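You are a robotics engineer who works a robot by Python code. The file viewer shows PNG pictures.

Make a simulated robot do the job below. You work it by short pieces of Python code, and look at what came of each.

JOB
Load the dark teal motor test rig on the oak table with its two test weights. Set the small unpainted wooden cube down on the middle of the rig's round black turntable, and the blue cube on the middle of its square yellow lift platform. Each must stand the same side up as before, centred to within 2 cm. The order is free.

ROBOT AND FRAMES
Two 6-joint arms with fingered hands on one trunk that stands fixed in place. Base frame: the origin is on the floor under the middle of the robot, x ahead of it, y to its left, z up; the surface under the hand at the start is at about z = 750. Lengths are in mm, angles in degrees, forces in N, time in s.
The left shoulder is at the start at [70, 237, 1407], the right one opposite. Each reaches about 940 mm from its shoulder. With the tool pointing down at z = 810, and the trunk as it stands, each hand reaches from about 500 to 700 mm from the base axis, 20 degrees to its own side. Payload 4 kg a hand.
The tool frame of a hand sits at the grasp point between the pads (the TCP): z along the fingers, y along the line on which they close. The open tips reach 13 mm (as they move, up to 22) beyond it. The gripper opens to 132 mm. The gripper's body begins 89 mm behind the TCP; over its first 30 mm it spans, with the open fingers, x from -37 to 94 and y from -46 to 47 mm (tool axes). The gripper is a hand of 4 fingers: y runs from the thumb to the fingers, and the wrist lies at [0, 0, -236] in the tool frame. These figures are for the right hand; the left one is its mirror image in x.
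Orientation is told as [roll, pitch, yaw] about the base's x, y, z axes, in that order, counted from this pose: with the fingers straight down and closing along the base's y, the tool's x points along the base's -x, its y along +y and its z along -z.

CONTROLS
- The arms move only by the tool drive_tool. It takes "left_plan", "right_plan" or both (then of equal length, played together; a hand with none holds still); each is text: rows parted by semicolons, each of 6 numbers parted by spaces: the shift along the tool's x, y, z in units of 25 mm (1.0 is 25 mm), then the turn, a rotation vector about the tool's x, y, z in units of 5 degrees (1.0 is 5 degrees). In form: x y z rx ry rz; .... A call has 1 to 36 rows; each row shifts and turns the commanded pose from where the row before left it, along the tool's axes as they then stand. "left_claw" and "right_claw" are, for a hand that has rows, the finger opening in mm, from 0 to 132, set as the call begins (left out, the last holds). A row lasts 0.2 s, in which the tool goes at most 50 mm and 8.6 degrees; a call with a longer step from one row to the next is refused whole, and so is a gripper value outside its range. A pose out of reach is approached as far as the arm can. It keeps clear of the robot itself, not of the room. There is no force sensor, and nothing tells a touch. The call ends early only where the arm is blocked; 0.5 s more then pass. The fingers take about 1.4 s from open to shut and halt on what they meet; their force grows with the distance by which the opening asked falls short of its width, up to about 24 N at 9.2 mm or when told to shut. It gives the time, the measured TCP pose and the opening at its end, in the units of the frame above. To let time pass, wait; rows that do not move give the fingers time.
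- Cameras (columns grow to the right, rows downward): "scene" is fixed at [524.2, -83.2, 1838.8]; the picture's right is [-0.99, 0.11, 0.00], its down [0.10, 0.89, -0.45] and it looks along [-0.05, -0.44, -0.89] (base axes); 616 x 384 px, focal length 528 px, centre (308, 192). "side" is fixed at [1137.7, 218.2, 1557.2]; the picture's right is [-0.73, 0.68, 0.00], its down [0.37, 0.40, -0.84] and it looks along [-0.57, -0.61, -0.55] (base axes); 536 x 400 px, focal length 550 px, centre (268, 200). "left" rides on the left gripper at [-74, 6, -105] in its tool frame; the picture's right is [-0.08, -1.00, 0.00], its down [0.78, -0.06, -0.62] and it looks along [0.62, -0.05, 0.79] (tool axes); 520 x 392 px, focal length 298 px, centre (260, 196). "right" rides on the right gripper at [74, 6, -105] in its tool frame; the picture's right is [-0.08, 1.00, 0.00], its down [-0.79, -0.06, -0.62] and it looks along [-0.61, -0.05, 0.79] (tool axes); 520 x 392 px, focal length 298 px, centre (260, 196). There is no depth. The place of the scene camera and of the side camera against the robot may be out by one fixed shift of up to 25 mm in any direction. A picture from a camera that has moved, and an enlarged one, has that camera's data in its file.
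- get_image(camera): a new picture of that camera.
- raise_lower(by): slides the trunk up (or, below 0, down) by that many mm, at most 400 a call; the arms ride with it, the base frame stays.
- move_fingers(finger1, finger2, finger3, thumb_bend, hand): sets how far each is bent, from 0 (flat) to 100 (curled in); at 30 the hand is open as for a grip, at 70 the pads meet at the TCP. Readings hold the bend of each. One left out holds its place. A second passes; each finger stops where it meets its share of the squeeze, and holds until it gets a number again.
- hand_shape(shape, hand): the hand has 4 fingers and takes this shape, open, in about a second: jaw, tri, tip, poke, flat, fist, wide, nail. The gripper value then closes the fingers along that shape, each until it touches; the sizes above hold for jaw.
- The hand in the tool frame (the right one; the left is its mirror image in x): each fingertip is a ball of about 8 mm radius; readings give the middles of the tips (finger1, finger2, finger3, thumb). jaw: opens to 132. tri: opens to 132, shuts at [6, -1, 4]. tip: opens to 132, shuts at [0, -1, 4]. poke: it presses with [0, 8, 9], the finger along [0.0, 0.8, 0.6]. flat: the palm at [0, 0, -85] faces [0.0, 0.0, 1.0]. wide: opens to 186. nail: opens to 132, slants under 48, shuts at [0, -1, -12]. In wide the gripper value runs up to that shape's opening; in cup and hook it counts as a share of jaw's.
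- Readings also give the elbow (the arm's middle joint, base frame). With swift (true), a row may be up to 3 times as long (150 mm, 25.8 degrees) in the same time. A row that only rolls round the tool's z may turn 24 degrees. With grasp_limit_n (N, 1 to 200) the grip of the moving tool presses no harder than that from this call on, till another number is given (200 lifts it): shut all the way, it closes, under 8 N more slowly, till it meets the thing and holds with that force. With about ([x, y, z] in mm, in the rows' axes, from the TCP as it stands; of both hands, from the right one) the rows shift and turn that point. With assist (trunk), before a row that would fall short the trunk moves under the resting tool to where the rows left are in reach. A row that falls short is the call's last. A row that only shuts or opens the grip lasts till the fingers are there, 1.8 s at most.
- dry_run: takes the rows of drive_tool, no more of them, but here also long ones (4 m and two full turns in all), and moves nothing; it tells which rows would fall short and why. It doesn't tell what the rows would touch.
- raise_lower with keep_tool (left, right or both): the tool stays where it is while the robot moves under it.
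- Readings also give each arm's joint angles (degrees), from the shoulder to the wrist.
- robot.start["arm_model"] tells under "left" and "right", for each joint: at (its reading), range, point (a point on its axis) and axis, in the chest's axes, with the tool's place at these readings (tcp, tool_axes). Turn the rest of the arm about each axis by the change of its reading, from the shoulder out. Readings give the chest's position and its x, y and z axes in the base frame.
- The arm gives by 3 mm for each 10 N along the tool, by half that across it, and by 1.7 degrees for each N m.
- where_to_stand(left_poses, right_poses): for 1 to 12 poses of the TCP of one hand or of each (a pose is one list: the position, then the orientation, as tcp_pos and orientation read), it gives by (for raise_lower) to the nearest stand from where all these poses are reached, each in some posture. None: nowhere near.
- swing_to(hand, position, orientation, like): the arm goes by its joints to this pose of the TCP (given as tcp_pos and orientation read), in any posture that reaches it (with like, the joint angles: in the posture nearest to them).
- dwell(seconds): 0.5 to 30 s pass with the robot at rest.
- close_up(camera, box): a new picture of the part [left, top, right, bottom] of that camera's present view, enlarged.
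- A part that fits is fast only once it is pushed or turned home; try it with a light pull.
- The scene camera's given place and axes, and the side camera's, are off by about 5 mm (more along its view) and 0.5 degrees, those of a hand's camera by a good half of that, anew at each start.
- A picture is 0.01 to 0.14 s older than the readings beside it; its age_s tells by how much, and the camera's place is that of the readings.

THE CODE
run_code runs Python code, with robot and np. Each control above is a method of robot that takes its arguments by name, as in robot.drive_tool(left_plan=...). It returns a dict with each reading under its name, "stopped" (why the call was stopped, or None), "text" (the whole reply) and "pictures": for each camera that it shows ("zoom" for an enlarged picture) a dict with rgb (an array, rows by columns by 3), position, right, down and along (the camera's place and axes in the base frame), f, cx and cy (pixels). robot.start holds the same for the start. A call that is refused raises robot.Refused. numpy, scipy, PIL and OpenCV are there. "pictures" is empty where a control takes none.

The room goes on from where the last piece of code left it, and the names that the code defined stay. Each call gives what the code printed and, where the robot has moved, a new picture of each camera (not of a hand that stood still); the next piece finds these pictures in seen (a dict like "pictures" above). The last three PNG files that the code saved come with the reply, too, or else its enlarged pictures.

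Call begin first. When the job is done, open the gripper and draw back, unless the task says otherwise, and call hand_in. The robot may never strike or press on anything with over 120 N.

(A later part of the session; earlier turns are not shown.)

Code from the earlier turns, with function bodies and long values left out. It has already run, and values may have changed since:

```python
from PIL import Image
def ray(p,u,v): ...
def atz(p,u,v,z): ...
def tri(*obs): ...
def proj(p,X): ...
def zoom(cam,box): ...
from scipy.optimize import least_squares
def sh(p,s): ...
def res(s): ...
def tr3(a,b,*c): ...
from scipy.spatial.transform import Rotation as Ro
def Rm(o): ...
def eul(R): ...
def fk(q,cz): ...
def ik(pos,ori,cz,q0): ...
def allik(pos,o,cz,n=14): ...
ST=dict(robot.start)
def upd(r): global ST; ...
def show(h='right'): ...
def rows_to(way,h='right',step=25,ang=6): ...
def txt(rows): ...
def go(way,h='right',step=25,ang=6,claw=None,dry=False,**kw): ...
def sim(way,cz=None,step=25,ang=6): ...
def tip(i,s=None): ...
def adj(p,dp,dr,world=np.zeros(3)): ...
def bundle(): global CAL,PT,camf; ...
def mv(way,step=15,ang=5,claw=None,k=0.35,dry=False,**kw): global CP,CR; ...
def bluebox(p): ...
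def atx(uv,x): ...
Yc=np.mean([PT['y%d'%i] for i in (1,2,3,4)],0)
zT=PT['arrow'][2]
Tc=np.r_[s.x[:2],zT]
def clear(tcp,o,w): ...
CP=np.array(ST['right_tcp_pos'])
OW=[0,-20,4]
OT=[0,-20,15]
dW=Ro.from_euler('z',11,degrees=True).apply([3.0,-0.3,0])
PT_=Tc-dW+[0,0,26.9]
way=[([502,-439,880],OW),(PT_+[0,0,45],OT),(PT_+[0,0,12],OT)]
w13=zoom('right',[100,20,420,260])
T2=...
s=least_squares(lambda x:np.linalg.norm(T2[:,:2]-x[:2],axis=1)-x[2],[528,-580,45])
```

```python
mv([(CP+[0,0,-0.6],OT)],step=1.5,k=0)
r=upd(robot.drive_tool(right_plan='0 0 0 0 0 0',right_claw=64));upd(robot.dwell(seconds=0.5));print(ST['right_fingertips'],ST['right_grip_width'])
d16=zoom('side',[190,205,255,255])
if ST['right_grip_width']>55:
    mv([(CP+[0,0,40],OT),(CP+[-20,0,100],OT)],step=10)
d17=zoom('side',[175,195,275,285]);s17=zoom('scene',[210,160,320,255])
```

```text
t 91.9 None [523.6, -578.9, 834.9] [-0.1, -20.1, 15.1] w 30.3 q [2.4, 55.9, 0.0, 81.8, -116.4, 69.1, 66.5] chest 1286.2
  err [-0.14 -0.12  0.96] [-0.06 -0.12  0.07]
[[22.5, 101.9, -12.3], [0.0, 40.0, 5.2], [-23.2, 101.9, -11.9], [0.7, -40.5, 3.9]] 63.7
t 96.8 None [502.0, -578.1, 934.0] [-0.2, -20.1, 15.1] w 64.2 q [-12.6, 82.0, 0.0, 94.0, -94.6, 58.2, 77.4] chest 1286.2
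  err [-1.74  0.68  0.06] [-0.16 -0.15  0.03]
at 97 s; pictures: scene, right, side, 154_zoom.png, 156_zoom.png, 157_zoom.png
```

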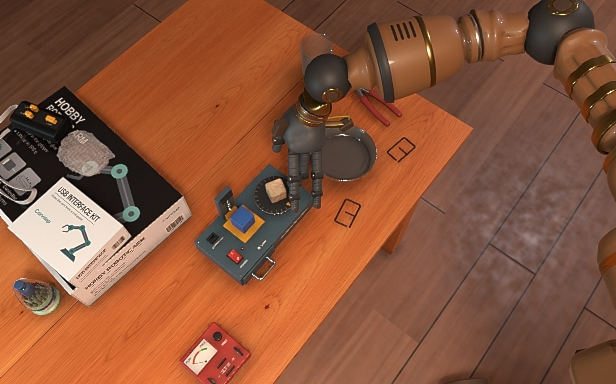

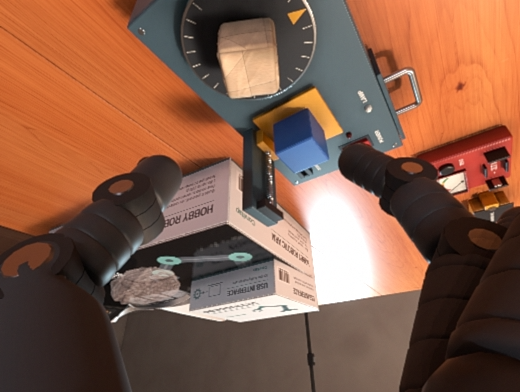

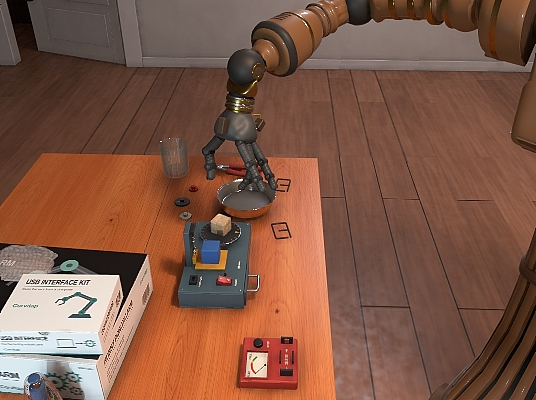

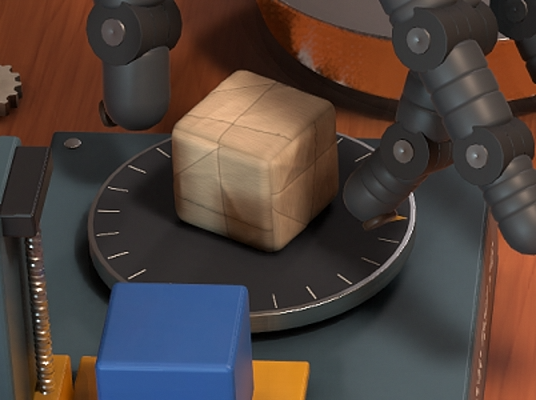

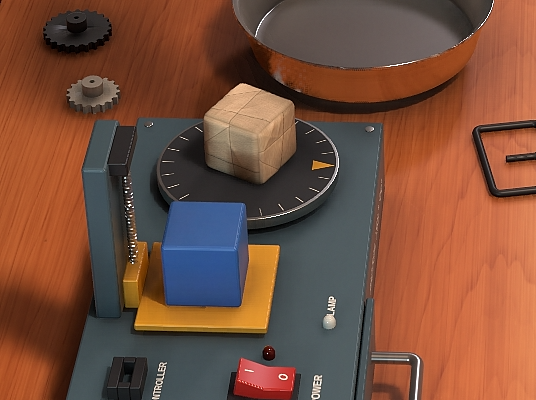

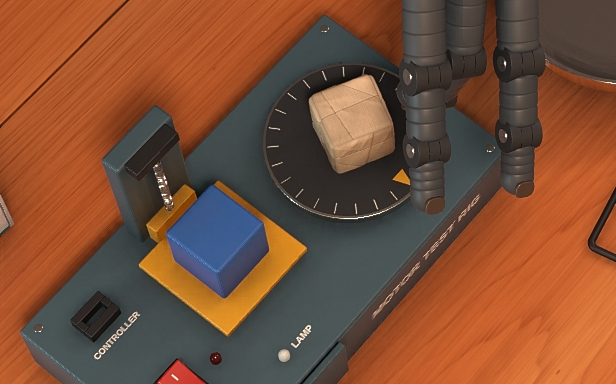

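```python
r=upd(robot.raise_lower(by=115));show()
CP=np.array(ST['right_tcp_pos']);CR=Rm(ST['right_orientation'])
way=[([440,-450,1040],[0,-5,10])]
mv(way,dry=True);mv(way,claw=132)
upd(robot.dwell(seconds=3))
sf=zoom('scene',[210,160,320,255]);df=zoom('side',[175,195,275,285])
cs,cd=camf('S',sf),camf('D',df)
wt=np.array([tri((cs,*a),(cd,*b))[0] for a,b in [((308,97),(204,118)),((371,73),(244,82)),((395,126),(295,101)),((333,150),(259,137))]]);print('wood top',wt.mean(0),'offset',wt.mean(0)-Tc)
bt=np.array([tri((cs,*a),(cd,*b))[0] for a,b in [((167,235),(163,245)),((215,185),(171,202)),((265,222),(245,203)),((220,272),(237,246))]]);print('blue top',bt.mean(0),'offset',bt.mean(0)-Yc)
a=robot.start['pictures']['scene']['rgb'];b=robot.get_image(camera='scene')['pictures']['scene']['rgb']
Image.fromarray(np.vstack([a,b,np.clip(np.abs(a.astype(int)-b)*3,0,255).astype(np.uint8)])).save('cmp.png')
Image.fromarray(sf['rgb']).save('sf.png');Image.fromarray(df['rgb']).save('df.png')
```

```text
t 98.7 None [504.0, -579.4, 1047.5] [-0.1, -20.1, 15.1] w 64.2 q [-11.8, 81.2, 0.0, 93.7, -95.3, 59.1, 77.1] chest 1402.6
every row is in reach
right fingertips at the last pose, as now bent (base frame): [[398.0, -353.0, 1052.0], [433.0, -410.0, 1037.0], [444.0, -345.0, 1056.0], [447.0, -491.0, 1038.0]]
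t 101.1 None [440.3, -448.5, 1042.1] [-0.1, -4.9, 9.8] w 131.9 q [-2.0, 62.3, 0.0, 114.9, -117.3, 94.7, 102.3] chest 1401.6
  err [0.3 1.5 2.1] [-0.12  0.08 -0.21]
wood top [ 524.1  -577.73  841.  ] offset [-2.64  0.78 32.66]
blue top [ 597.45 -520.52  840.  ] offset [-0.28  0.35 36.39]
at 104 s; pictures: scene, right, left, side, cmp.png, sf.png, df.png
```

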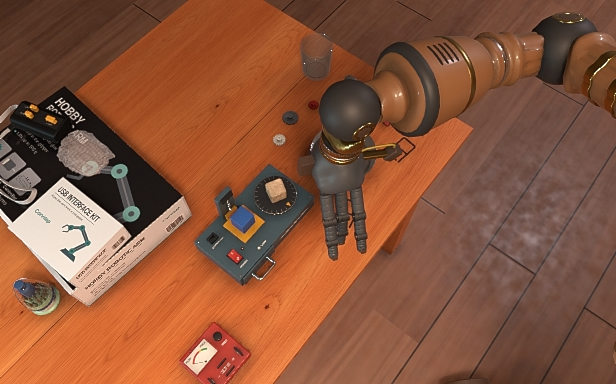

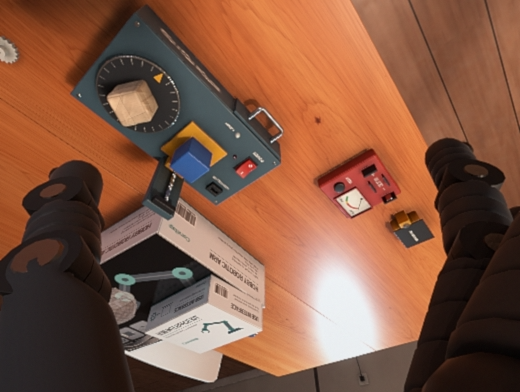

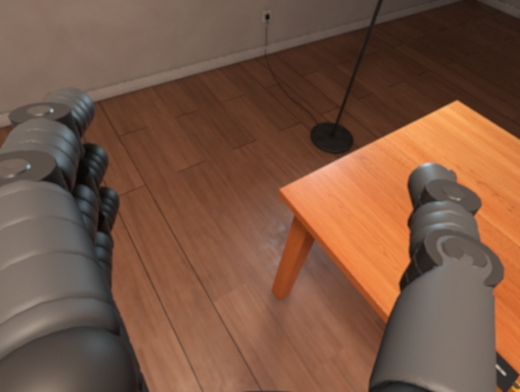

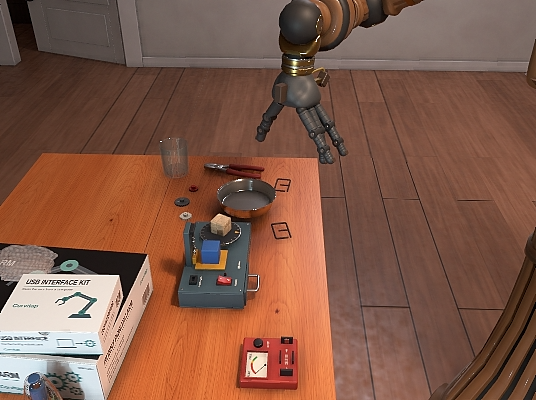

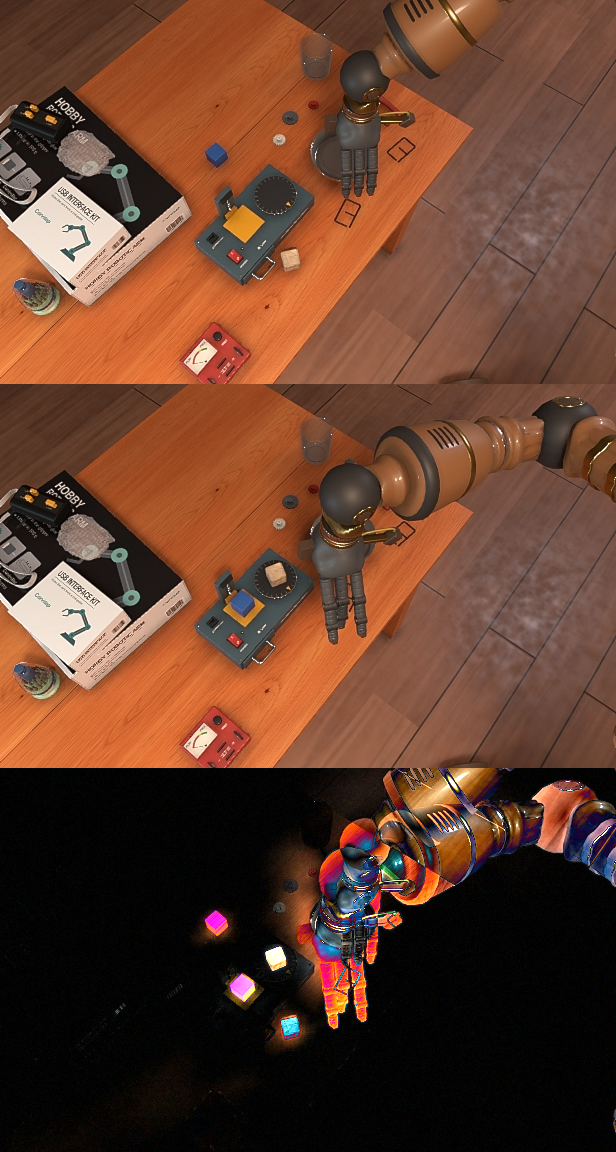

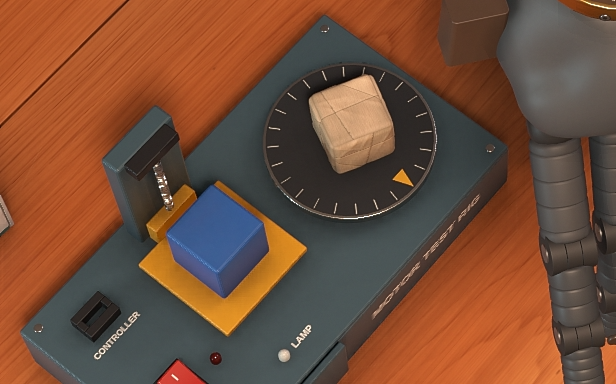

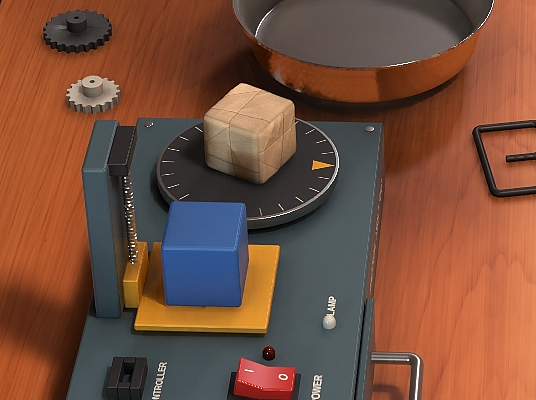

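Request:
hand_in()

```text
Handed in.
```

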